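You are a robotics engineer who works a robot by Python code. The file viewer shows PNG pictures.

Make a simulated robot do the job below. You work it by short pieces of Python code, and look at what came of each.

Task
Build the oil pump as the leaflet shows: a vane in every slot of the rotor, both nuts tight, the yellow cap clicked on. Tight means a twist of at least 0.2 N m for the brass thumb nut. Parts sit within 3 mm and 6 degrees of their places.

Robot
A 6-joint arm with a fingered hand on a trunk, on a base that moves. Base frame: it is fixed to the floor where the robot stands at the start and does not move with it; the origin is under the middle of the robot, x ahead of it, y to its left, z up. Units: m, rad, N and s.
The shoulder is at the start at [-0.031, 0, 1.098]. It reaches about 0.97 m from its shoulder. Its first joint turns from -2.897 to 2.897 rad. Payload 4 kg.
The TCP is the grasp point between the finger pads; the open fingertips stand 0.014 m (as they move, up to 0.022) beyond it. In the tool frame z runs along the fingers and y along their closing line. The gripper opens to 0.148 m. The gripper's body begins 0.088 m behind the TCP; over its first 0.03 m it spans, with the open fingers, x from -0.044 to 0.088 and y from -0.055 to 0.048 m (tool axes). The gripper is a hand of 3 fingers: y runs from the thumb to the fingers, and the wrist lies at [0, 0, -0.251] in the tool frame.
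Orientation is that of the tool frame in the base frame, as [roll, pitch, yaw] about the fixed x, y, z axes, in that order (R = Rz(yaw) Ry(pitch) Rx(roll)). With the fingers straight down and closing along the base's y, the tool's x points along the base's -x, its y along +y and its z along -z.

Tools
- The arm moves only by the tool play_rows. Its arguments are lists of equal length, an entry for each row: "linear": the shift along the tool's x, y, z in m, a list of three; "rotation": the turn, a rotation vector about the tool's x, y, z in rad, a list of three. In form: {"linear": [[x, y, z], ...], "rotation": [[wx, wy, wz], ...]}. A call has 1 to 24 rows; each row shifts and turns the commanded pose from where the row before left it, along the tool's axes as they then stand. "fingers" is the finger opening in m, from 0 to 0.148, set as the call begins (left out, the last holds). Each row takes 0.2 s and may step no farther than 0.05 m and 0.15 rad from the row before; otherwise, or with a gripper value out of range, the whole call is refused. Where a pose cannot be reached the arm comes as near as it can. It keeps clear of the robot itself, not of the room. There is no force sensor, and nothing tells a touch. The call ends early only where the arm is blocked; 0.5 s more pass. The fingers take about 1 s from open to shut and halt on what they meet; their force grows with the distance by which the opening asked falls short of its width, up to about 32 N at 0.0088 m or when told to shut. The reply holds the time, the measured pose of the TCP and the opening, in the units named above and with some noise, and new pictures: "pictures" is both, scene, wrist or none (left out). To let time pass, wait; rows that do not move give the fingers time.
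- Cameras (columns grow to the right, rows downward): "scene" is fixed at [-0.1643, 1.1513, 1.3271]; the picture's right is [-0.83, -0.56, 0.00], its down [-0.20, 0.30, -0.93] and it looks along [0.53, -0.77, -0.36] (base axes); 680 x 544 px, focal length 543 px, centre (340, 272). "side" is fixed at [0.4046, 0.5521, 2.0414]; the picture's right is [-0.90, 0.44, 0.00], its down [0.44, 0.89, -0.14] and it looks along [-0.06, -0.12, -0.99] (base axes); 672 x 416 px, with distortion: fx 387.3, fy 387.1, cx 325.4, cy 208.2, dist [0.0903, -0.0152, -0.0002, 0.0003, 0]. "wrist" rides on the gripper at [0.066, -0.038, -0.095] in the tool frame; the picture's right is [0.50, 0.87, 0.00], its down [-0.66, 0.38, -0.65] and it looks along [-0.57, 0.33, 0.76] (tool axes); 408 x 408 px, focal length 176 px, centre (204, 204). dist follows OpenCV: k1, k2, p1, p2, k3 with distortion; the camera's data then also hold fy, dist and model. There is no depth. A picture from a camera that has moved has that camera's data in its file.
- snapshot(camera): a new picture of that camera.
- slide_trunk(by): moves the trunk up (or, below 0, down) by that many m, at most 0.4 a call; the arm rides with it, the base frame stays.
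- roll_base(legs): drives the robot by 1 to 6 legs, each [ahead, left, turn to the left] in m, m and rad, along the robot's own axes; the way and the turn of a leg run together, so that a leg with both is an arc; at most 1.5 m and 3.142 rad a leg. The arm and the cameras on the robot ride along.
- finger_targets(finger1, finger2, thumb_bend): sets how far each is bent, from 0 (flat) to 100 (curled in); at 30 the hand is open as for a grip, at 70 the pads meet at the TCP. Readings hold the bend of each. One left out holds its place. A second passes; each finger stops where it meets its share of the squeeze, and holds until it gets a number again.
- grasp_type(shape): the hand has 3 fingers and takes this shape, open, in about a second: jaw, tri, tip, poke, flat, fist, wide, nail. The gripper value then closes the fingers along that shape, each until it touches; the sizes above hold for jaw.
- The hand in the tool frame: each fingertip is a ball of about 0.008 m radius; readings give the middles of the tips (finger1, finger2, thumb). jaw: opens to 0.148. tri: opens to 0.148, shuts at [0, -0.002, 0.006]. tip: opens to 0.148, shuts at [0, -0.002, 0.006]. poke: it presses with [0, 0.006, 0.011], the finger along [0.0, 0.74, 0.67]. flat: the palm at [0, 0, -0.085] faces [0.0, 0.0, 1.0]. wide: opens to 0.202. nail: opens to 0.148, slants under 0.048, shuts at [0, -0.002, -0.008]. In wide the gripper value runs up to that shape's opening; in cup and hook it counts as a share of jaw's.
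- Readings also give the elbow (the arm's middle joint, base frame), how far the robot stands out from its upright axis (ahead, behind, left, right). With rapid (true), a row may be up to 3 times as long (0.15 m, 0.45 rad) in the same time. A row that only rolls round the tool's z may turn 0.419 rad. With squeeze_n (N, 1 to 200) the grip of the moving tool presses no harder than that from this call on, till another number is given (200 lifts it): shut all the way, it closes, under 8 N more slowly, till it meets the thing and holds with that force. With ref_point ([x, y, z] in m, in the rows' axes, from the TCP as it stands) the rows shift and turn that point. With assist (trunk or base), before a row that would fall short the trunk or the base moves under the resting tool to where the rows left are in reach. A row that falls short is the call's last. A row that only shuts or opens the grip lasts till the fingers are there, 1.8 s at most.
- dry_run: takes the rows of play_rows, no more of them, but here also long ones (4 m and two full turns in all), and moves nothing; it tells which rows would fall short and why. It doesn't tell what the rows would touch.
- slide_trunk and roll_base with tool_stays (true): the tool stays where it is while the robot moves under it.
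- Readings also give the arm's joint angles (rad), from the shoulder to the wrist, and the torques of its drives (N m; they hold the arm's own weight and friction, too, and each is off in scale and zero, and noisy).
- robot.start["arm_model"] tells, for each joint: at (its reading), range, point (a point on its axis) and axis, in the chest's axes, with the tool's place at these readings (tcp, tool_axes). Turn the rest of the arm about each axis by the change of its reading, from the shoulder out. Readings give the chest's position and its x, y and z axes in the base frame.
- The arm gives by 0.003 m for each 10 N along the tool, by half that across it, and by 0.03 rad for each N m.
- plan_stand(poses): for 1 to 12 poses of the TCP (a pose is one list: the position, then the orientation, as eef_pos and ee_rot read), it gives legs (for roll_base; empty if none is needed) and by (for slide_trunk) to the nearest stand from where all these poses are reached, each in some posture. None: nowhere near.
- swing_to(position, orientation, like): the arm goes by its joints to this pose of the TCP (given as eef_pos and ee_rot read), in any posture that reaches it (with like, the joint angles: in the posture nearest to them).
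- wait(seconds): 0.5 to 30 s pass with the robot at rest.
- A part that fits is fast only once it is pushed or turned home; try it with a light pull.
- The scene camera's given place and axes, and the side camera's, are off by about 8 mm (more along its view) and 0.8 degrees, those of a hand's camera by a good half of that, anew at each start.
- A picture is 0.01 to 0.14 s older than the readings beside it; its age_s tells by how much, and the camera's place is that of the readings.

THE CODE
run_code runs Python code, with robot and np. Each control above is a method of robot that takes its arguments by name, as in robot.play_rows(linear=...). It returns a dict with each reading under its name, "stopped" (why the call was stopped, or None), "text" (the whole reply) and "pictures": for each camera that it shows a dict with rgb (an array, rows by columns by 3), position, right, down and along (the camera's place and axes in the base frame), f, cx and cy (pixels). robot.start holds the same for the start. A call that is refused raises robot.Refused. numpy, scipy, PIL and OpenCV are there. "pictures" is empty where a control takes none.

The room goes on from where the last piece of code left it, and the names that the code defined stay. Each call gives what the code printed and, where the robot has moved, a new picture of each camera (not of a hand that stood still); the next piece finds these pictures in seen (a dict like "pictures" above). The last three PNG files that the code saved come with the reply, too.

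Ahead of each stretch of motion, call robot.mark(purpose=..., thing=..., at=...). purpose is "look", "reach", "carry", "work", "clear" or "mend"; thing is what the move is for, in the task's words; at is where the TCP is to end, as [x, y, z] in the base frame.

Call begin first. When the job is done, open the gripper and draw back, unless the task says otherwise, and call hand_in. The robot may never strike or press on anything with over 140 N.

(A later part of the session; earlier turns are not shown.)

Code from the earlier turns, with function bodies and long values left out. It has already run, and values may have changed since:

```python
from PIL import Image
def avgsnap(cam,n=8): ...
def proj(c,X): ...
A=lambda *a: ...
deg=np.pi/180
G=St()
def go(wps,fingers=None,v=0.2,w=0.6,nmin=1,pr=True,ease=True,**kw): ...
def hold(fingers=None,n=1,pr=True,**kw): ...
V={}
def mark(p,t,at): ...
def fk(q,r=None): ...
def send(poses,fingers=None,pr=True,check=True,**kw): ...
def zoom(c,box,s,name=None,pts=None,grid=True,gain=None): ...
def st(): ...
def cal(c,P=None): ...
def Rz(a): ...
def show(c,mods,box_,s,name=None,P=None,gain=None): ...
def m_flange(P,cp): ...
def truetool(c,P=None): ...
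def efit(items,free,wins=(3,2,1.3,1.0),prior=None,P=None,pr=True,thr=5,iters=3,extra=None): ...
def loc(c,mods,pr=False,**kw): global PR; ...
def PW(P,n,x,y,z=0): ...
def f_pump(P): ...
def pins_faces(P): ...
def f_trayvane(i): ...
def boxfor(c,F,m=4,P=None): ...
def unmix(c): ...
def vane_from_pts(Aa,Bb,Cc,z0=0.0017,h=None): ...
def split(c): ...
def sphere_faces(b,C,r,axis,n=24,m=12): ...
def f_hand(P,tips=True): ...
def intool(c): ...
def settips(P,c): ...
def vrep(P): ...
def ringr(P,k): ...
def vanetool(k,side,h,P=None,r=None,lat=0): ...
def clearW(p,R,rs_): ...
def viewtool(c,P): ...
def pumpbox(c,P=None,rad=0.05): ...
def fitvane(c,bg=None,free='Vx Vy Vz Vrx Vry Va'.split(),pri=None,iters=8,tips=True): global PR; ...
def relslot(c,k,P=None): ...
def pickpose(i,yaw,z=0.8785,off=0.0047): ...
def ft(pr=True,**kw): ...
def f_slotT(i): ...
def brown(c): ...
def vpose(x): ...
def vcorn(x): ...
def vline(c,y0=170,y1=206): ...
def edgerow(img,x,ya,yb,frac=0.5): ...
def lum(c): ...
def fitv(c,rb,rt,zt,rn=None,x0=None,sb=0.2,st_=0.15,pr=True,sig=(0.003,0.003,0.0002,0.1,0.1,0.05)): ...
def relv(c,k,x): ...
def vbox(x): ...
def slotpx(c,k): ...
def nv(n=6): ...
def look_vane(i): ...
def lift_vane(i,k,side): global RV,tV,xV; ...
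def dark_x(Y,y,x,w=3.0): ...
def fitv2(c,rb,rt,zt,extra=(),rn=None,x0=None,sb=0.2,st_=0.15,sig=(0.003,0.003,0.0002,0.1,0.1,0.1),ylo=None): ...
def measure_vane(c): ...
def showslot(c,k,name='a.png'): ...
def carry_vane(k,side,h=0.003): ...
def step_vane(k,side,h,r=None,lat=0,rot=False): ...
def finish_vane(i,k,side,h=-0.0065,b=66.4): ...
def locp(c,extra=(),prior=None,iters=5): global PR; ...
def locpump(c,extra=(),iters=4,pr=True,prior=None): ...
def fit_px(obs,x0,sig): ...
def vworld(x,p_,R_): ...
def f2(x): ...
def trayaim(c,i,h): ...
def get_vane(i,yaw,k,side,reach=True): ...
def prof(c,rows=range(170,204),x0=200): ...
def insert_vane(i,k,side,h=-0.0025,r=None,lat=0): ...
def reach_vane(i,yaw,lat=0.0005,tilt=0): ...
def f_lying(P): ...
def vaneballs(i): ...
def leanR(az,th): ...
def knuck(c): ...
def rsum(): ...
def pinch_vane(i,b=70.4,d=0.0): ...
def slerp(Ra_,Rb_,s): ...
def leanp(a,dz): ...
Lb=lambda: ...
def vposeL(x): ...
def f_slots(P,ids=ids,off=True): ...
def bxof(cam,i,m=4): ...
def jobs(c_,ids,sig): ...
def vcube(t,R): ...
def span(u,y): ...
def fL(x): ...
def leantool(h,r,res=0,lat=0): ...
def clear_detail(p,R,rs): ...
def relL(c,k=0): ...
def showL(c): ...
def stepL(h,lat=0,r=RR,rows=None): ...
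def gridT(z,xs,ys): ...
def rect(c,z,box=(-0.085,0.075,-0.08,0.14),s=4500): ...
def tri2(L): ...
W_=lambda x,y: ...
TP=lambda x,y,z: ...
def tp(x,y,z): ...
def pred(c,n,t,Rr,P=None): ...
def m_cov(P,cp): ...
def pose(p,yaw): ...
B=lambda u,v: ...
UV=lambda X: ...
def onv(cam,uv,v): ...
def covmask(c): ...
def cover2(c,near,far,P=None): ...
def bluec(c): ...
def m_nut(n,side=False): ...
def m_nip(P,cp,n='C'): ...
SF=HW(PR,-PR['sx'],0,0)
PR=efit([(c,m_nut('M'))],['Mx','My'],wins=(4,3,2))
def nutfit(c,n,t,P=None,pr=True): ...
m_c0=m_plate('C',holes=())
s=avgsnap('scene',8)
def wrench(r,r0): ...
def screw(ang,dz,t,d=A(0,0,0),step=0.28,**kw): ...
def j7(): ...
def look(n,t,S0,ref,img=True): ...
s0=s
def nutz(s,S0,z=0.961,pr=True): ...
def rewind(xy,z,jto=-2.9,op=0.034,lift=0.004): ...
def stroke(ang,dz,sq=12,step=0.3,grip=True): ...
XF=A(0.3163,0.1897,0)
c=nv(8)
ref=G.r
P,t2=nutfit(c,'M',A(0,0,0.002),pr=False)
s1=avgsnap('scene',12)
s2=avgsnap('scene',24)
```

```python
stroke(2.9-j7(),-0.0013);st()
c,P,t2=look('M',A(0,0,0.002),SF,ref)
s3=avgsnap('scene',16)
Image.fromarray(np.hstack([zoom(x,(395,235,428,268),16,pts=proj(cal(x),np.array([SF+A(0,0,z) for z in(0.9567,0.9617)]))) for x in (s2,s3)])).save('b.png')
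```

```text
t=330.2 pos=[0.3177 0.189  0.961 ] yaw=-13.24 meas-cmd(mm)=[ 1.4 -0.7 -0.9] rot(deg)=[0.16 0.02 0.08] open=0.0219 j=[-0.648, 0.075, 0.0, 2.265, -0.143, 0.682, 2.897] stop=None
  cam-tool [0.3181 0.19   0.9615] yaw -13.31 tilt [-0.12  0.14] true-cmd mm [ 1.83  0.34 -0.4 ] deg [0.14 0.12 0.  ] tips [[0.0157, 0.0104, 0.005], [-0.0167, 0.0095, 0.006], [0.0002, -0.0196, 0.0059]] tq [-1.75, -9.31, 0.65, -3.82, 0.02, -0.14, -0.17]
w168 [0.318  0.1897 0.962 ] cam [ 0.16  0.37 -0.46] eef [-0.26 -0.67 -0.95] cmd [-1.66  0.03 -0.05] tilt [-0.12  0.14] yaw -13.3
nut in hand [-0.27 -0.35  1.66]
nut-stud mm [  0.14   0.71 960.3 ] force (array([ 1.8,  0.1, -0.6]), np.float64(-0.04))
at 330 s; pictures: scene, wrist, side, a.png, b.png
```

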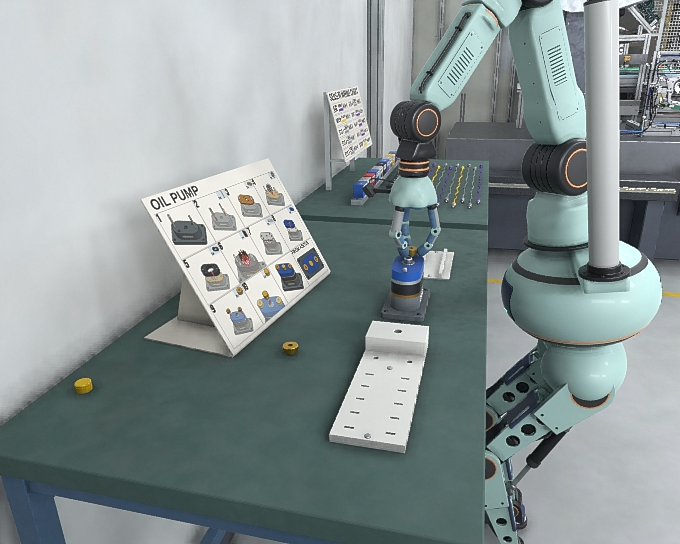

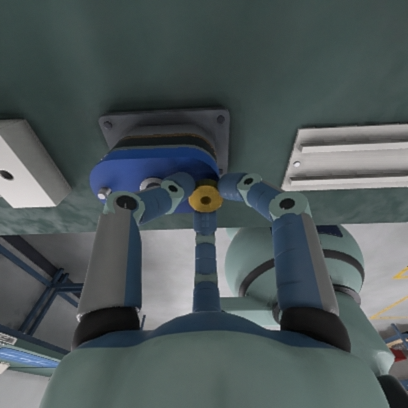

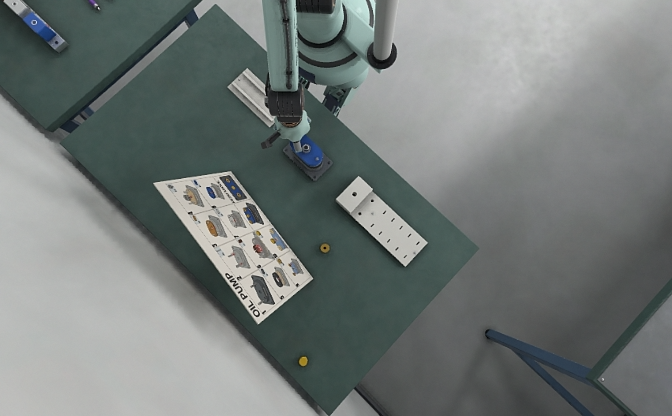

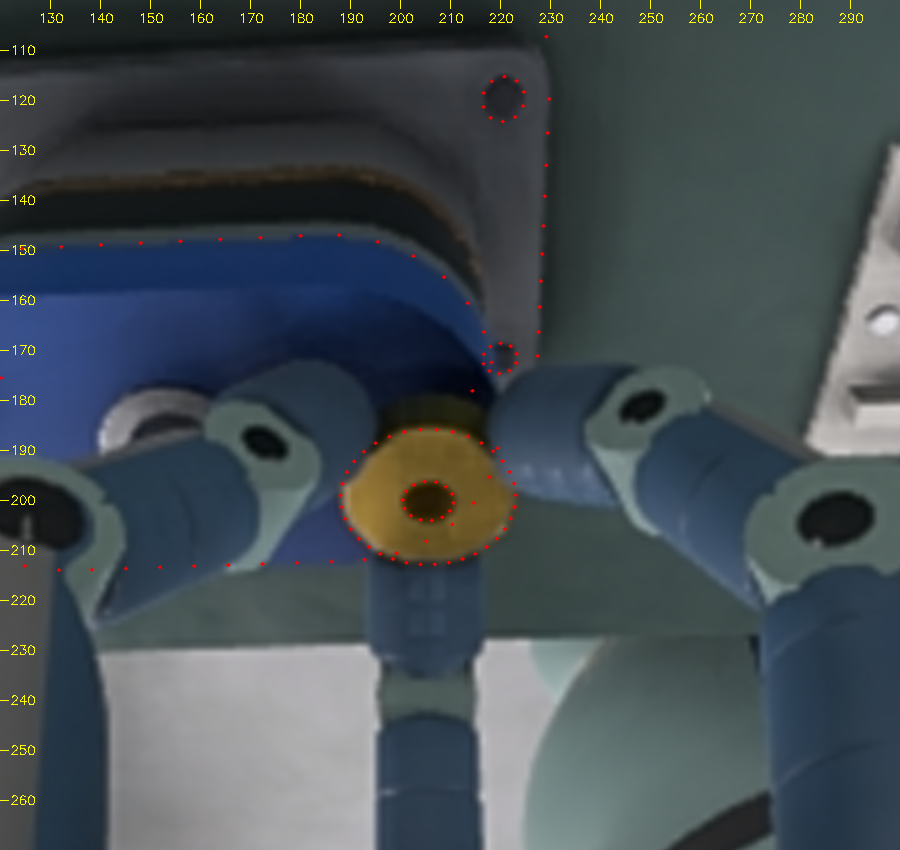

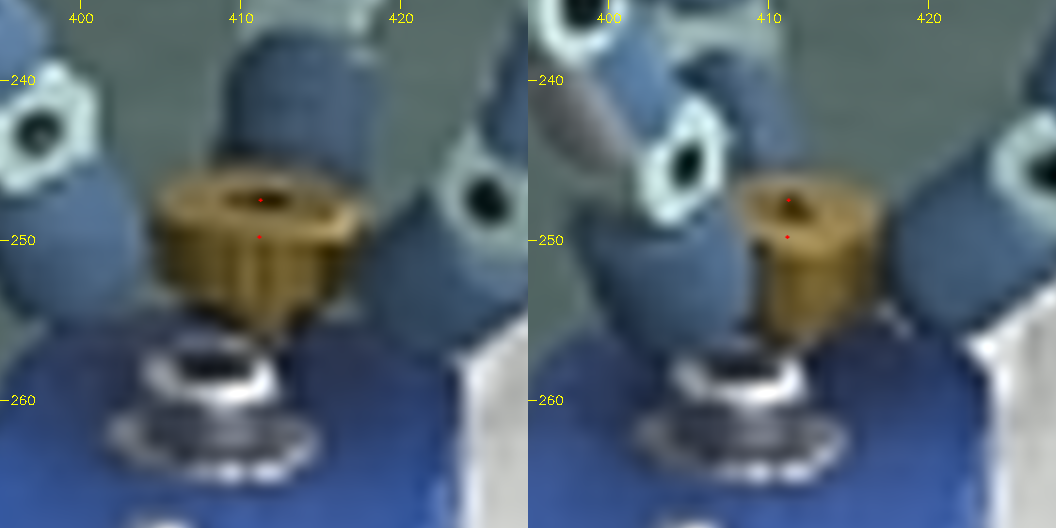

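```python
XF=A(0.3165,0.1897,0)
rewind(XF,0.9623);st();ref=G.r
stroke(2.9-j7(),-0.0012);st()
c,P,t2=look('M',A(0,0,0.002),SF,ref,img=False)
s4=avgsnap('scene',16)
Image.fromarray(np.hstack([zoom(x,(395,235,428,268),16,pts=proj(cal(x),np.array([SF+A(0,0,z) for z in(0.9567,0.9617)]))) for x in (s3,s4)])).save('b.png')
```

```text
cam-tool [0.3197 0.1897 0.9613] yaw -41.07 tilt [ 0.14 -0.37] true-cmd mm [ 3.2   0.   -0.97] deg [-0.37 -0.13  0.1 ] tips [[0.0213, 0.0128, 0.0058], [-0.0226, 0.0122, 0.0058], [-0.0003, -0.0244, 0.0058]] tq [-1.2, -9.24, 0.68, -3.89, -0.2, -0.35, -0.14]
t=339.6 pos=[0.3168 0.1898 0.9606] yaw=-13.01 meas-cmd(mm)=[ 0.3  0.1 -0.5] rot(deg)=[ 0.01  0.18 -0.15] open=0.0209 j=[-0.649, 0.077, 0.0, 2.265, -0.147, 0.681, 2.899] stop=None
  cam-tool [0.3171 0.189  0.9604] yaw -13.19 tilt [-0.03  0.1 ] true-cmd mm [ 0.63 -0.68 -0.7 ] deg [ 0.09  0.03 -0.33] tips [[0.0151, 0.011, 0.0048], [-0.0173, 0.0086, 0.0066], [-0.0003, -0.0191, 0.0058]] tq [-1.58, -9.38, 0.64, -2.95, 0.21, 0.14, -0.14]
w169 [0.3179 0.1897 0.9607] cam [-0.8  -0.67 -0.26] eef [-1.12  0.11 -0.06] cmd [-1.42  0.01  0.44] tilt [-0.03  0.1 ] yaw -13.18
nut in hand [-0.47  0.05  1.88]
nut-stud mm [ -0.18   0.38 958.77] force (array([ 3. ,  0.7, -1. ]), np.float64(0.0))
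at 340 s; pictures: scene, wrist, side, b.png
```

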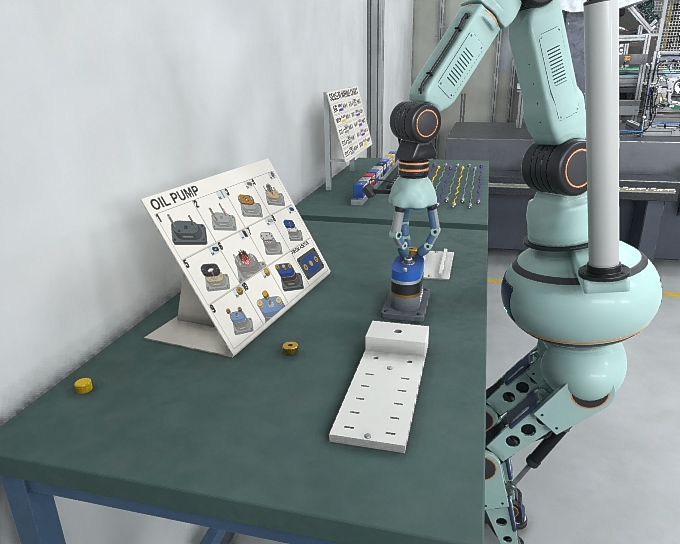

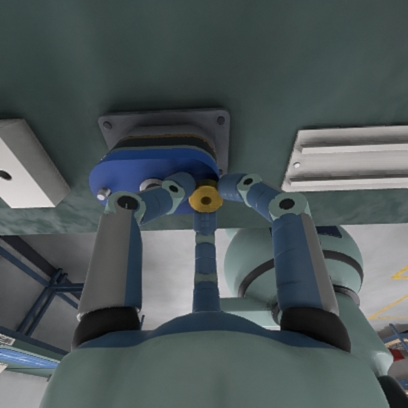

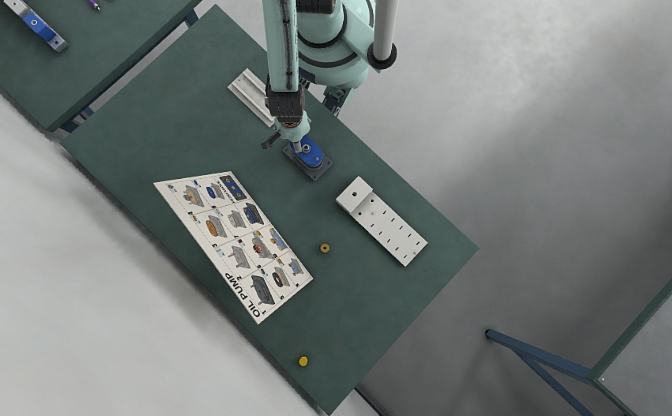

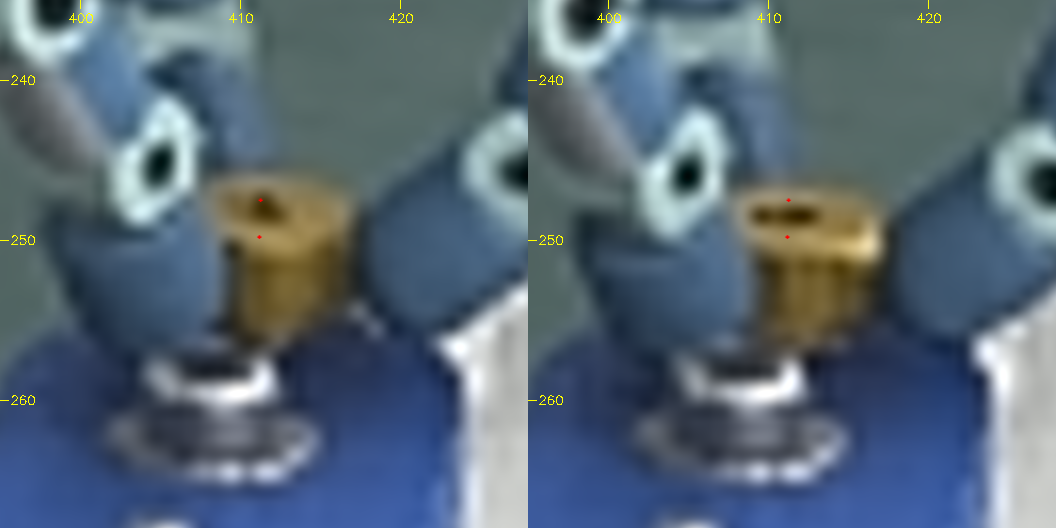

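```python
XF=A(0.3166,0.1897,0)
rewind(XF,0.9614,op=0.033,lift=0.005);st();ref=G.r
stroke(2.9-j7(),-0.0012);st()
c,P,t2=look('M',A(0,0,0.0025),SF,ref,img=False)
s5=avgsnap('scene',16)
Image.fromarray(np.hstack([zoom(x,(395,235,428,268),16,pts=proj(cal(x),np.array([SF+A(0,0,z) for z in(0.9567,0.9617)]))) for x in (s4,s5)])).save('b.png')
```

```text
cam-tool [0.3183 0.1896 0.9625] yaw -40.35 tilt [ 0.17 -0.07] true-cmd mm [ 1.68 -0.14  1.06] deg [-0.07 -0.17  0.25] tips [[0.0212, 0.0114, 0.006], [-0.021, 0.0118, 0.0063], [-0.0005, -0.0248, 0.0059]] tq [-0.94, -9.02, 0.65, -3.92, -0.22, -0.37, -0.12]
t=349.1 pos=[0.3167 0.1901 0.9579] yaw=-13.29 meas-cmd(mm)=[ 0.1  0.4 -2.3] rot(deg)=[ 0.02  0.17 -0.32] open=0.0216 j=[-0.646, 0.082, 0.0, 2.265, -0.145, 0.675, 2.897] stop=None
  cam-tool [0.3182 0.1899 0.96  ] yaw -13.28 tilt [-0.09 -0.01] true-cmd mm [ 1.59  0.16 -0.19] deg [-0.01  0.09 -0.31] tips [[0.016, 0.0096, 0.0065], [-0.0169, 0.0086, 0.0054], [0.0004, -0.019, 0.0051]] tq [-1.22, -9.72, 0.69, -4.35, -0.11, -0.32, -0.16]
w170 [0.3184 0.1902 0.9597] cam [-0.19 -0.32  0.3 ] eef [-1.68 -0.08 -1.81] cmd [-1.78 -0.48  0.49] tilt [-0.09 -0.  ] yaw -13.27
nut in hand [-1.46  0.66  2.36]
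nut-stud mm [ -0.84   0.51 957.36] force (array([ 0.7, -0.1, -2.3]), np.float64(-0.04))
at 349 s; pictures: scene, wrist, side, b.png
```

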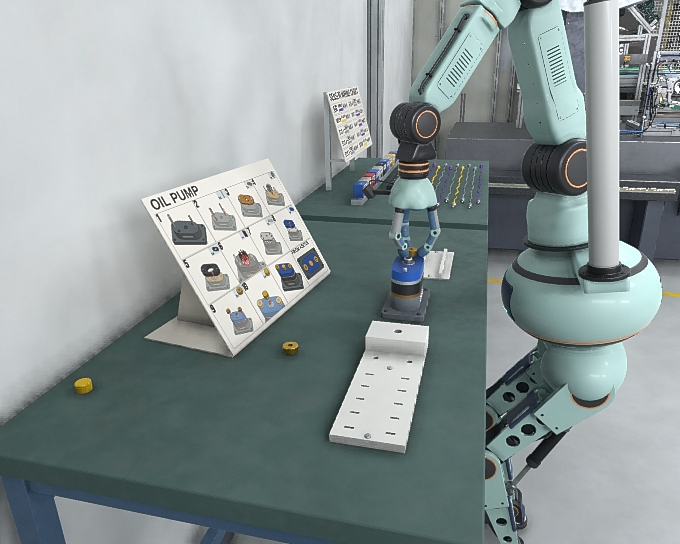

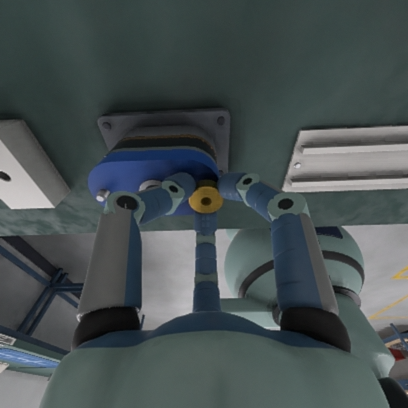

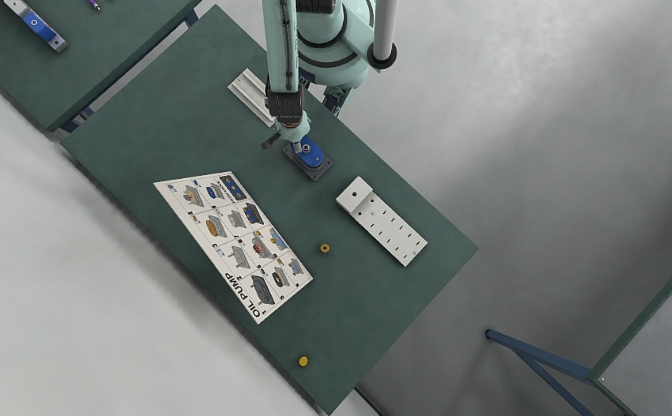

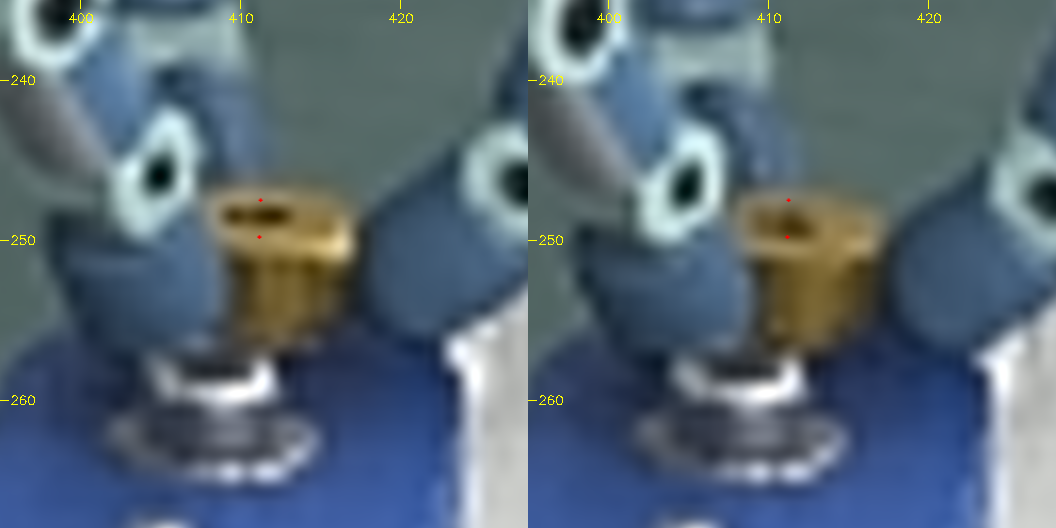

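```python
rewind(XF,0.9603,op=0.033,lift=0.006);st();ref=G.r
def tq7(n=6):
    return G.r['joint torques'][6]
for k in range(4):
    stroke(1.45,-0.0003,grip=(k==0));print(G.r['joint torques'],G.r['fingertips'])
    if abs(tq7()+0.145)>0.1: break
c,P,t2=look('M',A(0,0,0.0028),SF,ref,img=True)
s6=avgsnap('scene',16)
Image.fromarray(np.hstack([zoom(x,(395,235,428,268),16,pts=proj(cal(x),np.array([SF+A(0,0,z) for z in(0.9567,0.9617)]))) for x in (s5,s6)])).save('b.png')
```

```text
cam-tool [0.3177 0.1891 0.9597] yaw -40.74 tilt [-0.01 -0.37] true-cmd mm [ 1.07 -0.62 -0.57] deg [-0.37  0.01  0.08] tips [[0.0208, 0.0117, 0.0062], [-0.0218, 0.0118, 0.0055], [-0.0002, -0.0241, 0.0059]] tq [-1.3, -9.21, 0.54, -4.14, -0.22, -0.34, -0.11]
t=355.5 pos=[0.3162 0.1898 0.9574] yaw=-124.22 meas-cmd(mm)=[-0.4  0.1 -2.6] rot(deg)=[-0.02 -0.03 -0.31] open=0.0226 j=[-0.649, 0.084, 0.0, 2.267, -0.148, 0.674, -1.442] stop=None
[-0.98, -9.58, 0.61, -4.41, -0.08, -0.16, -0.18] [[0.0156, 0.0086, 0.0043], [-0.0156, 0.0095, 0.0062], [0.0003, -0.0184, 0.0059]]
t=357.2 pos=[0.3175 0.1901 0.9582] yaw=152.58 meas-cmd(mm)=[ 0.9  0.4 -1.5] rot(deg)=[-0.16 -0.24 -0.44] open=0.0207 j=[-0.649, 0.082, 0.0, 2.267, -0.155, 0.674, 0.014] stop=None
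[-1.36, -8.68, 0.63, -3.02, 0.19, -0.13, -0.15] [[0.013, 0.0088, 0.0032], [-0.013, 0.0071, 0.0039], [0.0001, -0.0157, 0.0055]]
t=358.9 pos=[0.3162 0.1902 0.9577] yaw=69.96 meas-cmd(mm)=[-0.4  0.5 -1.7] rot(deg)=[-0.33  0.09  0.02] open=0.0202 j=[-0.649, 0.084, 0.0, 2.265, -0.15, 0.679, 1.456] stop=None
[-0.9, -8.73, 0.74, -2.86, 0.03, 0.02, 0.07] [[0.0152, 0.0049, 0.0035], [-0.0107, 0.0105, 0.0038], [0.0001, -0.0157, 0.0055]]
w171 [0.317  0.1893 0.9579] cam [ 0.6   0.41 -0.16] eef [-0.78  0.91 -0.25] cmd [-0.38  0.41  1.45] tilt [-0.05 -0.16] yaw 69.88
nut in hand [-0.75  1.14  2.89]
nut-stud mm [  0.15  -1.18 955.06] force (array([1.8, 0.7, 1.6]), np.float64(0.18))
at 359 s; pictures: scene, wrist, side, a.png, b.png
```

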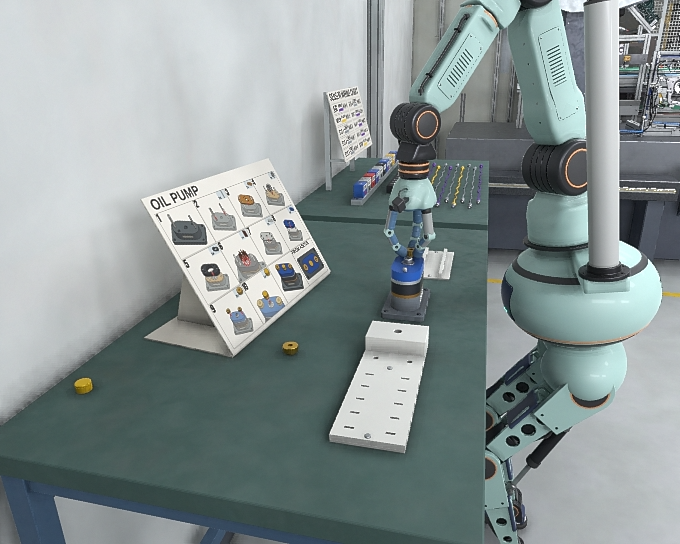

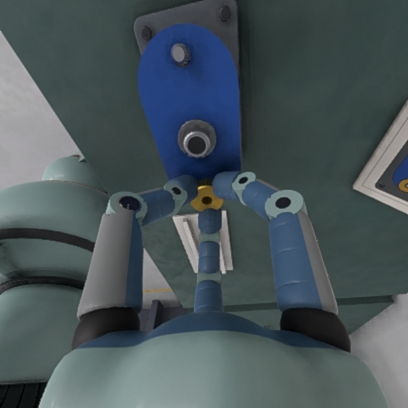

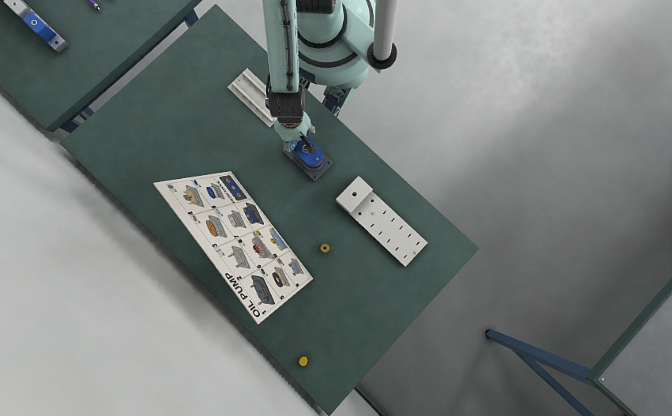

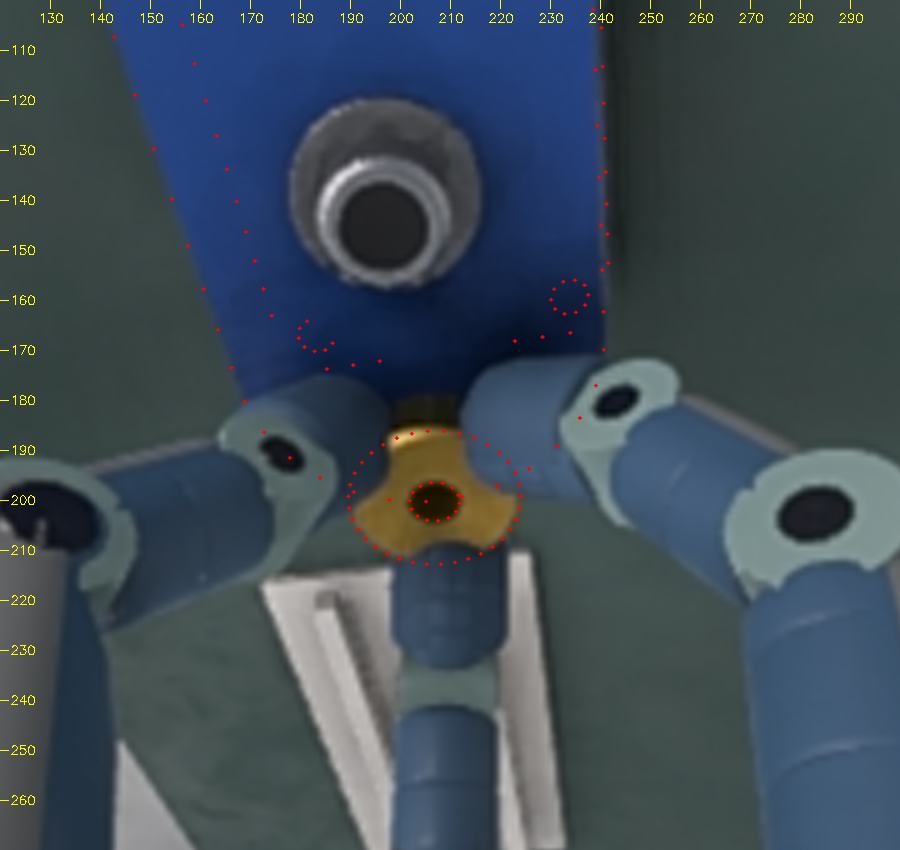

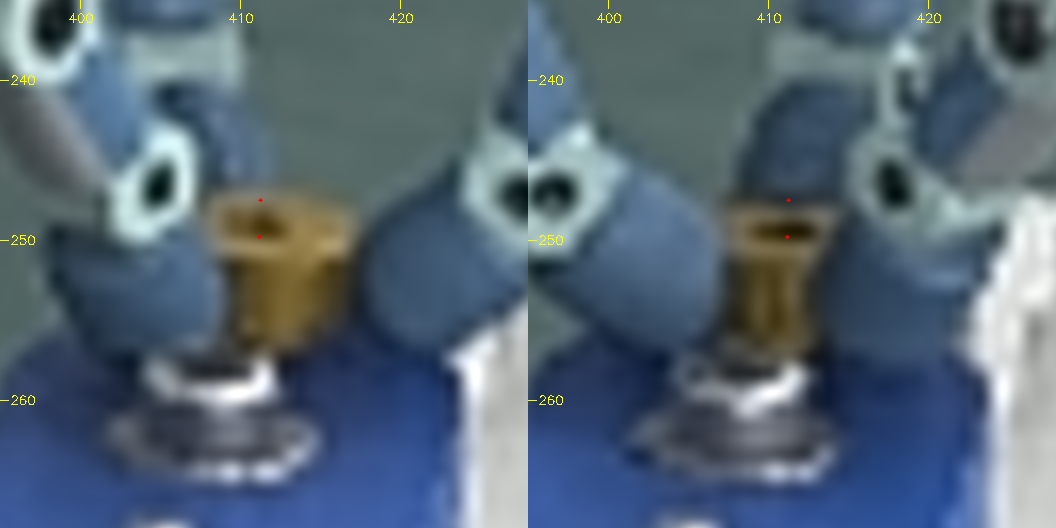

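```python
R=Rz(22*deg)@G.R;p=A(0.3168,0.1897,0.9583)
send([(G.p,G.R),((G.p+p)/2,Rz(11*deg)@G.R),(p,R)],fingers=0.034,check=False,rapid=True);st()
z7=[G.r['joint torques'][6]]
print([ (round(l[2]['joint torques'][6],2)) for l in G.log[-25:]])
stroke(0.25,0,sq=28,step=0.1);print(G.r['joint torques'],G.r['fingertips'])
c=nv(6);zoom(c,(150,150,260,250),8,'a.png');
```

```text
t=360.6 pos=[0.3167 0.1889 0.957 ] yaw=91.79 meas-cmd(mm)=[-0.1 -0.8 -1.3] rot(deg)=[ 0.12 -0.26 -0.15] open=0.0341 j=[-0.651, 0.082, 0.0, 2.271, -0.155, 0.667, 1.077] stop=None
  cam-tool [0.3177 0.1887 0.9565] yaw 91.91 tilt [0.09 0.07] true-cmd mm [ 0.92 -0.99 -1.81] deg [ 0.07 -0.09 -0.03] tips [[0.023, 0.012, 0.0062], [-0.0208, 0.0129, 0.005], [-0.0002, -0.0252, 0.0057]] tq [-0.89, -8.49, 0.67, -3.12, -0.1, -0.15, -0.13]
[-0.15, -0.18, -0.19, -0.15, 0.06, -0.2, -0.18, -0.14, -0.15, -0.12, -0.19, -0.18, -0.14, -0.15, -0.13, -0.17, -0.14, -0.14, -0.12, -0.16, -0.11, -0.18, -0.15, 0.07, -0.13]
t=362.1 pos=[0.318  0.1923 0.9554] yaw=77.46 meas-cmd(mm)=[ 1.2  2.6 -2.9] rot(deg)=[-0.06 -0.26 -0.15] open=0.0163 j=[-0.653, 0.087, 0.0, 2.267, -0.161, 0.668, 1.335] stop=None
[-0.77, -8.56, 0.58, -2.12, -0.38, 0.8, -0.17] [[0.0131, 0.006, 0.0052], [-0.0109, 0.0097, 0.0055], [-0.0001, -0.0155, 0.0051]]
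at 362 s; pictures: scene, wrist, side, a.png
```

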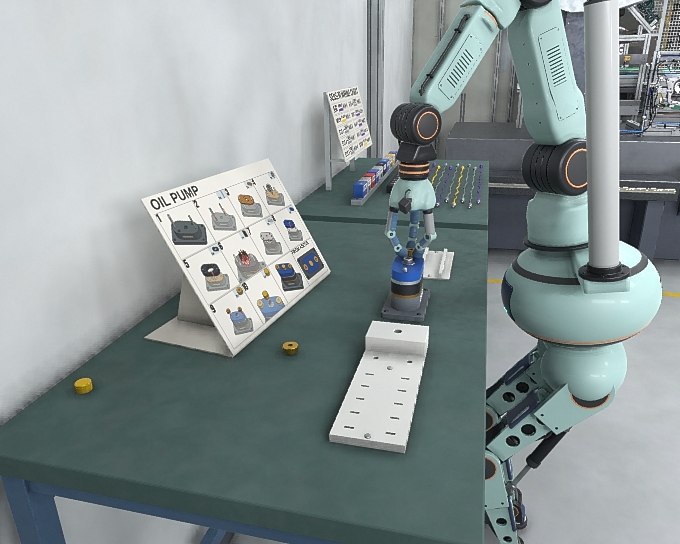

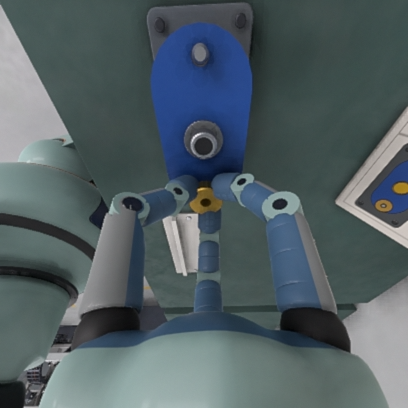

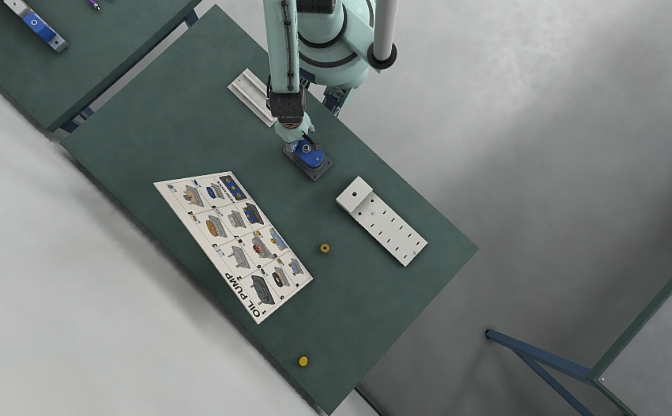

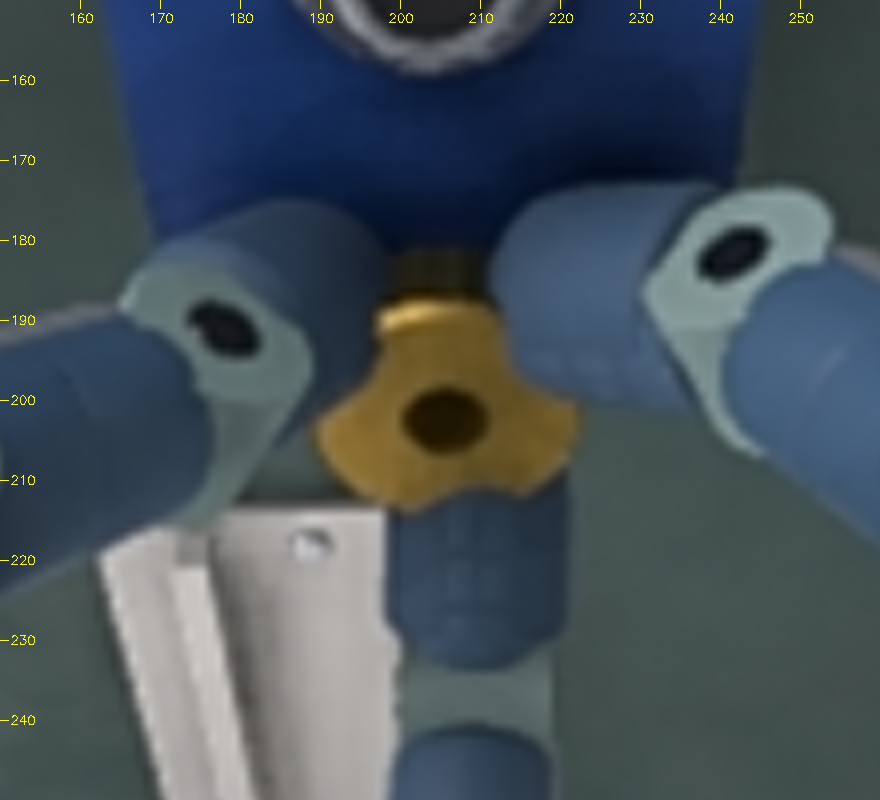

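```python
r=robot.snapshot(camera='wrist'); print([k for k in r])
L=[robot.snapshot(camera='wrist') for _ in range(6)]
for r in L: print(r.get('clock'),r.get('joint torques'),r.get('joint angles'))
```

```text
['stopped', 'text', 'taken', 'pictures']
None None None
None None None
None None None
None None None
None None None
None None None
at 362 s; pictures: none, as the robot has not moved
```

```python
for _ in range(3):
    r=robot.wait(seconds=0.5);print(r['clock'],r['joint torques'],r['joint angles'],r['fingertips'],r['bend'],r['opening'])
G.r=r
```

```text
362.6 [-0.6, -9.1, 0.77, -2.85, -0.42, 0.42, -0.22] [-0.653, 0.086, 0.0, 2.267, -0.161, 0.67, 1.339] [[0.0133, 0.0029, 0.004], [-0.0072, 0.0119, 0.004], [-0.0001, -0.0155, 0.0051]] [68.0, 68.0, 66.0] 0.0162
363.1 [4.84, -10.71, 0.73, 0.47, -2.48, 2.92, -0.24] [-0.66, 0.093, 0.0, 2.264, -0.159, 0.663, 1.344] [[0.0068, -0.0081, -0.0004], [0.0129, 0.0056, -0.0071], [0.0004, -0.0097, 0.0021]] [74.0, 79.0, 67.0] 0.0124
363.6 [6.27, -8.45, 0.76, 0.22, -3.07, 2.66, -0.26] [-0.661, 0.089, 0.0, 2.267, -0.159, 0.661, 1.346] [[0.007, -0.0091, 0.0], [0.0128, 0.0045, -0.0068], [-0.0002, -0.01, 0.0033]] [74.0, 79.0, 68.0] 0.0064
at 364 s; pictures: scene, wrist, side
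```

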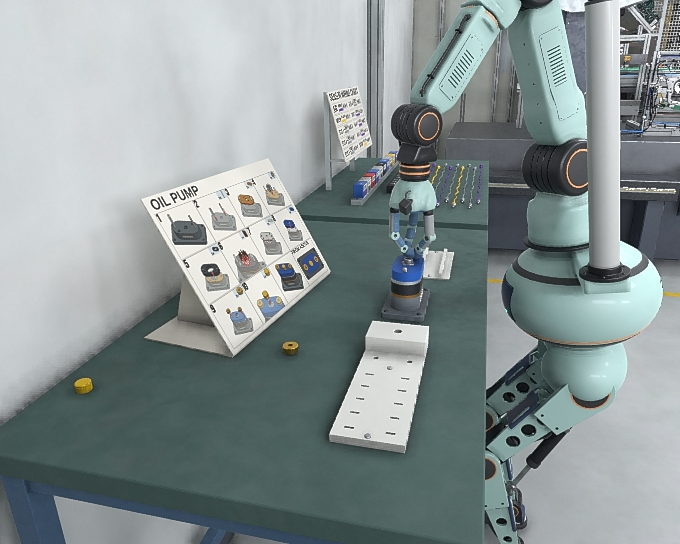

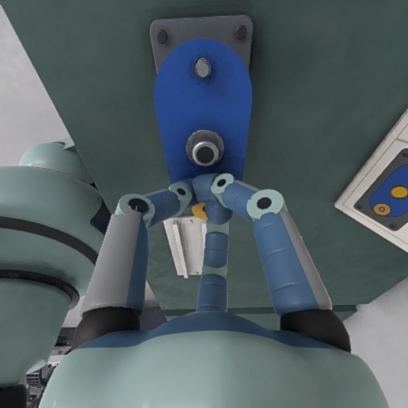

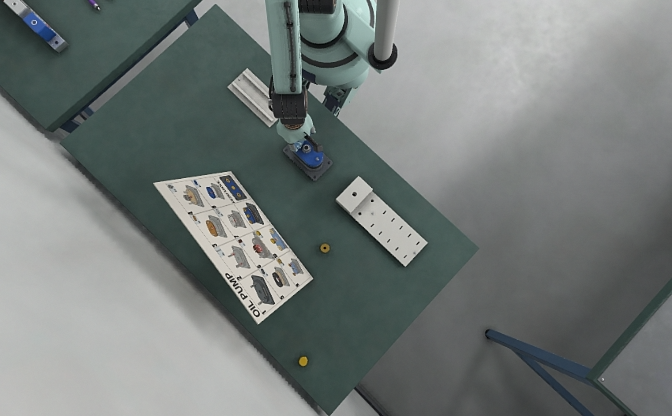

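```python
mark('mend','brass thumb nut',G.p)
hold(fingers=0.036,n=2);st()
c=nv(8);covmask(c);loc(c,[m_flange,m_c0,m_nip]);ref=G.r
P,t2=nutfit(c,'M',A(0,0,0.001),pr=False);print('nut-stud mm',((PW(P,'M',0,0)-SF)*1000).round(2))
show(c,[m_nut('M',True)],(150,140,260,240),8,'a.png',P=P);
s7=avgsnap('scene',16)
Image.fromarray(np.hstack([zoom(x,(395,235,428,268),16,pts=proj(cal(x),np.array([SF+A(0,0,z) for z in(0.9567,0.9617)]))) for x in (s6,s7)])).save('b.png')
```

```text
t=365.1 pos=[0.3177 0.192  0.9557] yaw=77.35 meas-cmd(mm)=[ 0.9  2.3 -2.6] rot(deg)=[-0.1   0.06 -0.26] open=0.0352 j=[-0.648, 0.089, 0.0, 2.267, -0.15, 0.67, 1.323] stop=None
  cam-tool [0.3175 0.1915 0.9557] yaw 77.37 tilt [-0.14 -0.05] true-cmd mm [ 0.72  1.81 -2.6 ] deg [-0.05  0.14 -0.24] tips [[0.0161, 0.0094, 0.0021], [-0.0167, 0.01, 0.0022], [-0.0002, -0.0198, 0.0029]] tq [-1.36, -9.41, 0.67, -3.66, -0.28, 0.13, -0.13]
w173 [0.3175 0.1907 0.9555] cam [0.02 0.8  0.18] eef [0.2  1.29 0.18] cmd [-0.7  -1.01  2.78] tilt [-0.15 -0.05] yaw 77.38
nut in hand [-1.1   0.72  1.12]
nut-stud mm [  0.32   0.11 954.4 ]
at 365 s; pictures: scene, wrist, side, a.png, b.png
```

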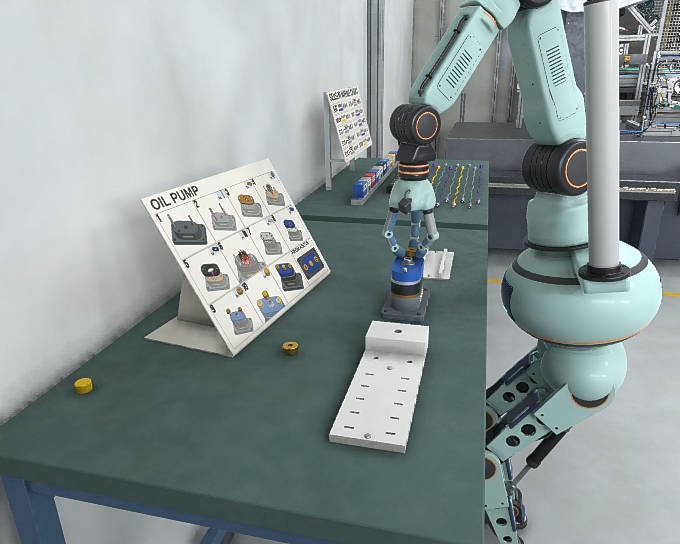

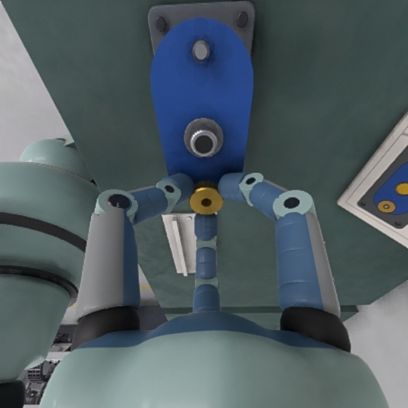

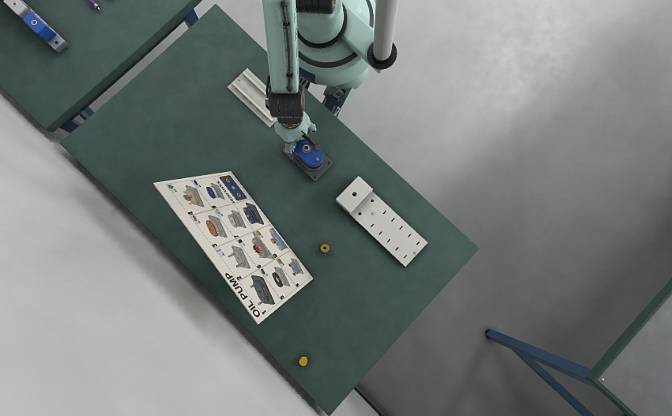

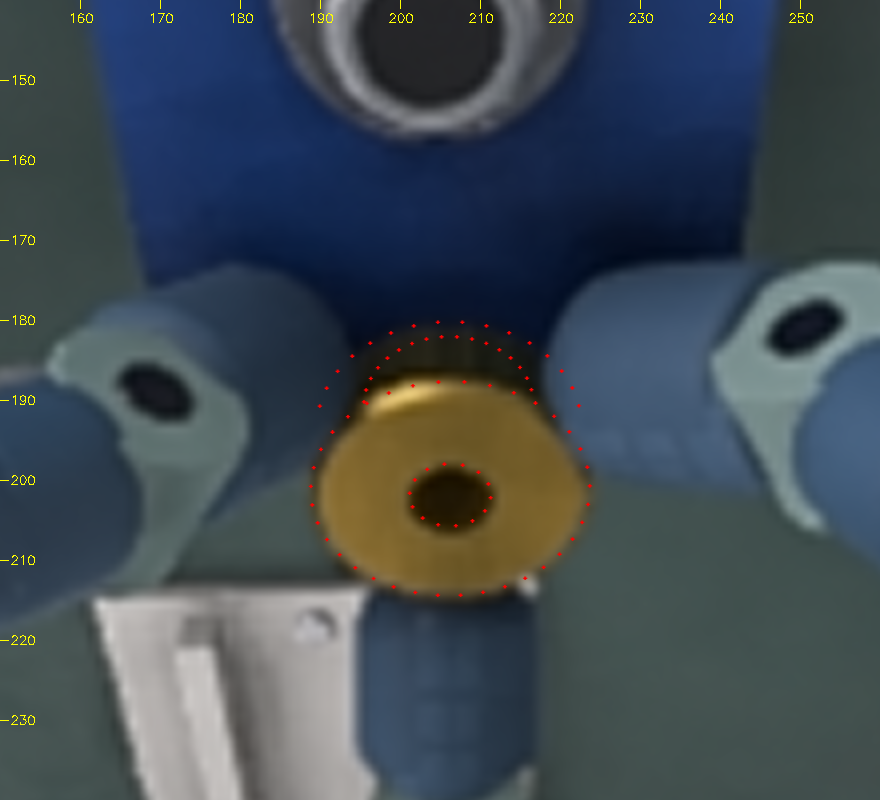

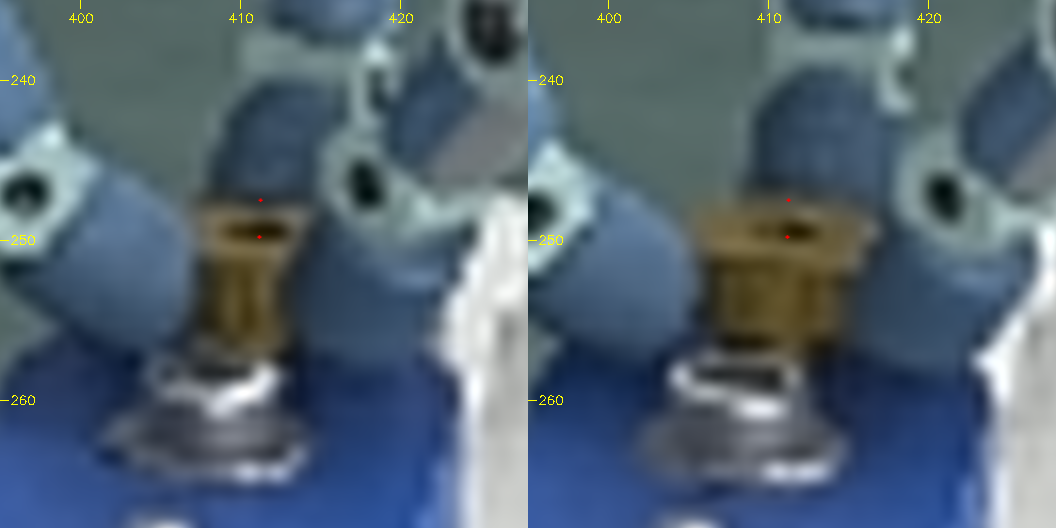

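```python
print(G.r['text'])
for p,R,r in G.log[-16:]: print(r['clock'],p.round(4),r['eef_pos'],r['opening'],r['bend'],r['fingertips'],r['joint torques'])
c=V['w173'];cam=cal(c)
for n in ('w167','w168','w169','w170','w171','w172','w173'):
    cc=V[n];P=dict(PR);P.update(Mx=SF[0],My=SF[1],Mz=0.957,Mrx=0.,Mry=0.)
    P['Mz']=truetool(cc)[0][2]-0.002
    def mh(P,cp): return m_nut('M')(P,cp)[1:]
    P=efit([(cc,mh)],['Mz','Mx','My'],P=P,wins=(3,2,1.2),prior={'Mx':(SF[0],0.0002),'My':(SF[1],0.0002)},pr=False);print(n,round(P['Mz'],4),truetool(cc)[0].round(4))
```

```text
clock: 365.1
eef_pos: [0.3177, 0.192, 0.9557]
ee_rot: [-3.141, 0.002, 1.35]
opening: 0.0352
shape: jaw
bend: [65.0, 65.0, 61.0]
fingertips: [[0.0161, 0.0094, 0.0021], [-0.0167, 0.01, 0.0022], [-0.0002, -0.0198, 0.0029]]
joint angles: [-0.648, 0.089, 0.0, 2.267, -0.15, 0.67, 1.323]
joint torques: [-1.36, -9.41, 0.67, -3.66, -0.28, 0.13, -0.13]
elbow: [0.1996, -0.023, 1.4562]
joints allow a turn about the tool's z of: [1.571, -4.363]
trunk travel left (down, up): [-0.25, 0.067]
robot x, y, heading: [0.1377, -0.0917, 0.34]
stands out: [0.323, 0.293, 0.338, 0.26]
chest position: [0.0826, -0.1128, 1.1029]
chest axes: [[0.9308, 0.3313, -0.1544], [-0.3354, 0.9421, -0.0003], [0.1453, 0.0521, 0.988]]
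314.9 [0.3176 0.1893 0.9617] [0.318, 0.1891, 0.9629] 0.0238 [65.0, 64.0, 63.0] [[0.0142, 0.0094, 0.0055], [-0.015, 0.0105, 0.0062], [0.0003, -0.0191, 0.0054]] [-0.58, -8.41, 0.46, -4.91, -0.41, -0.98, -0.18]
317.9 [0.3161 0.1911 0.9612] [0.3169, 0.1924, 0.9617] 0.0238 [65.0, 64.0, 63.0] [[0.016, 0.0091, 0.0048], [-0.0153, 0.0094, 0.0066], [-0.0009, -0.0198, 0.0048]] [-1.39, -8.7, 0.66, -3.01, -0.14, -0.27, -0.14]
320.5 [0.318  0.1898 0.9607] [0.3185, 0.1889, 0.9622] 0.0233 [65.0, 64.0, 63.0] [[0.0146, 0.009, 0.005], [-0.018, 0.009, 0.0054], [0.0006, -0.0188, 0.0046]] [-0.41, -8.65, 0.74, -5.25, -0.34, -0.9, -0.15]
325.1 [0.3163 0.1897 0.9632] [0.3171, 0.1898, 0.9617] 0.0322 [61.0, 61.0, 62.0] [[0.0222, 0.0117, 0.0057], [-0.0206, 0.0116, 0.0054], [-0.0001, -0.0262, 0.0058]] [-1.46, -9.62, 0.66, -4.03, -0.24, -0.37, -0.13]
330.2 [0.3163 0.1897 0.9619] [0.3177, 0.189, 0.961] 0.0219 [65.0, 64.0, 64.0] [[0.0157, 0.0104, 0.005], [-0.0167, 0.0095, 0.006], [0.0002, -0.0196, 0.0059]] [-1.75, -9.31, 0.65, -3.82, 0.02, -0.14, -0.17]
334.6 [0.3165 0.1897 0.9623] [0.3179, 0.1894, 0.9614] 0.033 [61.0, 61.0, 61.0] [[0.0213, 0.0128, 0.0058], [-0.0226, 0.0122, 0.0058], [-0.0003, -0.0244, 0.0058]] [-1.2, -9.24, 0.68, -3.89, -0.2, -0.35, -0.14]
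339.6 [0.3165 0.1897 0.9611] [0.3168, 0.1898, 0.9606] 0.0209 [65.0, 64.0, 65.0] [[0.0151, 0.011, 0.0048], [-0.0173, 0.0086, 0.0066], [-0.0003, -0.0191, 0.0058]] [-1.58, -9.38, 0.64, -2.95, 0.21, 0.14, -0.14]
344.1 [0.3166 0.1897 0.9614] [0.3167, 0.1898, 0.9607] 0.0308 [61.0, 61.0, 62.0] [[0.0212, 0.0114, 0.006], [-0.021, 0.0118, 0.0063], [-0.0005, -0.0248, 0.0059]] [-0.94, -9.02, 0.65, -3.92, -0.22, -0.37, -0.12]
349.1 [0.3166 0.1897 0.9602] [0.3167, 0.1901, 0.9579] 0.0216 [65.0, 64.0, 64.0] [[0.016, 0.0096, 0.0065], [-0.0169, 0.0086, 0.0054], [0.0004, -0.019, 0.0051]] [-1.22, -9.72, 0.69, -4.35, -0.11, -0.32, -0.16]
353.5 [0.3166 0.1897 0.9603] [0.3164, 0.19, 0.9582] 0.0327 [61.0, 61.0, 61.0] [[0.0208, 0.0117, 0.0062], [-0.0218, 0.0118, 0.0055], [-0.0002, -0.0241, 0.0059]] [-1.3, -9.21, 0.54, -4.14, -0.22, -0.34, -0.11]
355.5 [0.3166 0.1897 0.96  ] [0.3162, 0.1898, 0.9574] 0.0226 [65.0, 64.0, 64.0] [[0.0156, 0.0086, 0.0043], [-0.0156, 0.0095, 0.0062], [0.0003, -0.0184, 0.0059]] [-0.98, -9.58, 0.61, -4.41, -0.08, -0.16, -0.18]
357.2 [0.3166 0.1897 0.9597] [0.3175, 0.1901, 0.9582] 0.0207 [66.0, 67.0, 65.0] [[0.013, 0.0088, 0.0032], [-0.013, 0.0071, 0.0039], [0.0001, -0.0157, 0.0055]] [-1.36, -8.68, 0.63, -3.02, 0.19, -0.13, -0.15]
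358.9 [0.3166 0.1897 0.9594] [0.3162, 0.1902, 0.9577] 0.0202 [67.0, 67.0, 65.0] [[0.0152, 0.0049, 0.0035], [-0.0107, 0.0105, 0.0038], [0.0001, -0.0157, 0.0055]] [-0.9, -8.73, 0.74, -2.86, 0.03, 0.02, 0.07]
360.6 [0.3168 0.1897 0.9583] [0.3167, 0.1889, 0.957] 0.0341 [61.0, 61.0, 61.0] [[0.023, 0.012, 0.0062], [-0.0208, 0.0129, 0.005], [-0.0002, -0.0252, 0.0057]] [-0.89, -8.49, 0.67, -3.12, -0.1, -0.15, -0.13]
362.1 [0.3168 0.1897 0.9583] [0.318, 0.1923, 0.9554] 0.0163 [68.0, 67.0, 66.0] [[0.0131, 0.006, 0.0052], [-0.0109, 0.0097, 0.0055], [-0.0001, -0.0155, 0.0051]] [-0.77, -8.56, 0.58, -2.12, -0.38, 0.8, -0.17]
365.1 [0.3168 0.1897 0.9583] [0.3177, 0.192, 0.9557] 0.0352 [65.0, 65.0, 61.0] [[0.0161, 0.0094, 0.0021], [-0.0167, 0.01, 0.0022], [-0.0002, -0.0198, 0.0029]] [-1.36, -9.41, 0.67, -3.66, -0.28, 0.13, -0.13]
w167 0.9619 [0.3174 0.1896 0.9638]
w168 0.9603 [0.318  0.1897 0.962 ]
w169 0.9593 [0.3179 0.1897 0.9607]
w170 0.9586 [0.3184 0.1902 0.9597]
w171 0.9568 [0.317  0.1893 0.9579]
w172 0.9579 [0.3169 0.1905 0.958 ]
w173 0.9553 [0.3175 0.1907 0.9555]
at 365 s; pictures: none, as the robot has not moved
```

```python
go([(G.p+A(0,0,0.002),None)],fingers=0.052,nmin=3);st();print(G.r['bend'])
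c=nv(8);covmask(c);loc(c,[m_flange,m_c0,m_nip]);ref=G.r
def nutonstud(c,n,S0):
    P=dict(PR);P.update({n+'x':S0[0],n+'y':S0[1],n+'z':truetool(c)[0][2]-0.002,n+'rx':0.,n+'ry':0.})
    P=efit([(c,m_nut(n))],[n+'z',n+'x',n+'y'],P=P,wins=(3,2,1.2),prior={n+'x':(S0[0],0.0003),n+'y':(S0[1],0.0003)},pr=False);p_,R_=truetool(c)
    print('nut top',round(P[n+'z'],4),'in hand',(R_.T@(PW(P,n,0,0)-p_)*1000).round(2));return P
P=nutonstud(c,'M',SF)
show(c,[m_nut('M',True),m_nip,m_c0],(140,110,270,240),8,'a.png',P=P,gain=(0,150));
```

```text
t=366.2 pos=[0.3171 0.1892 0.9586] yaw=77.35 meas-cmd(mm)=[ 0.3 -0.5 -1.7] rot(deg)=[-0.1   0.06 -0.26] open=0.0516 j=[-0.649, 0.082, 0.0, 2.267, -0.15, 0.677, 1.323] stop=None
  cam-tool [0.3173 0.1886 0.9589] yaw 77.48 tilt [-0.04 -0.05] true-cmd mm [ 0.52 -1.15 -1.36] deg [-0.05  0.04 -0.13] tips [[0.0284, 0.0175, 0.0057], [-0.0308, 0.0167, 0.0061], [0.0006, -0.0339, 0.0063]] tq [-1.15, -9.68, 0.67, -4.25, -0.06, -0.19, -0.21]
[56.0, 56.0, 56.0]
w174 [0.318  0.1888 0.9588] cam [-0.68 -0.25  0.18] eef [-0.9   0.39 -0.16] cmd [-1.2   0.89  1.54] tilt [-0.05 -0.03] yaw 77.48
nut top 0.9568 in hand [ 0.51 -0.11  1.93]
at 366 s; pictures: scene, wrist, side, a.png
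```

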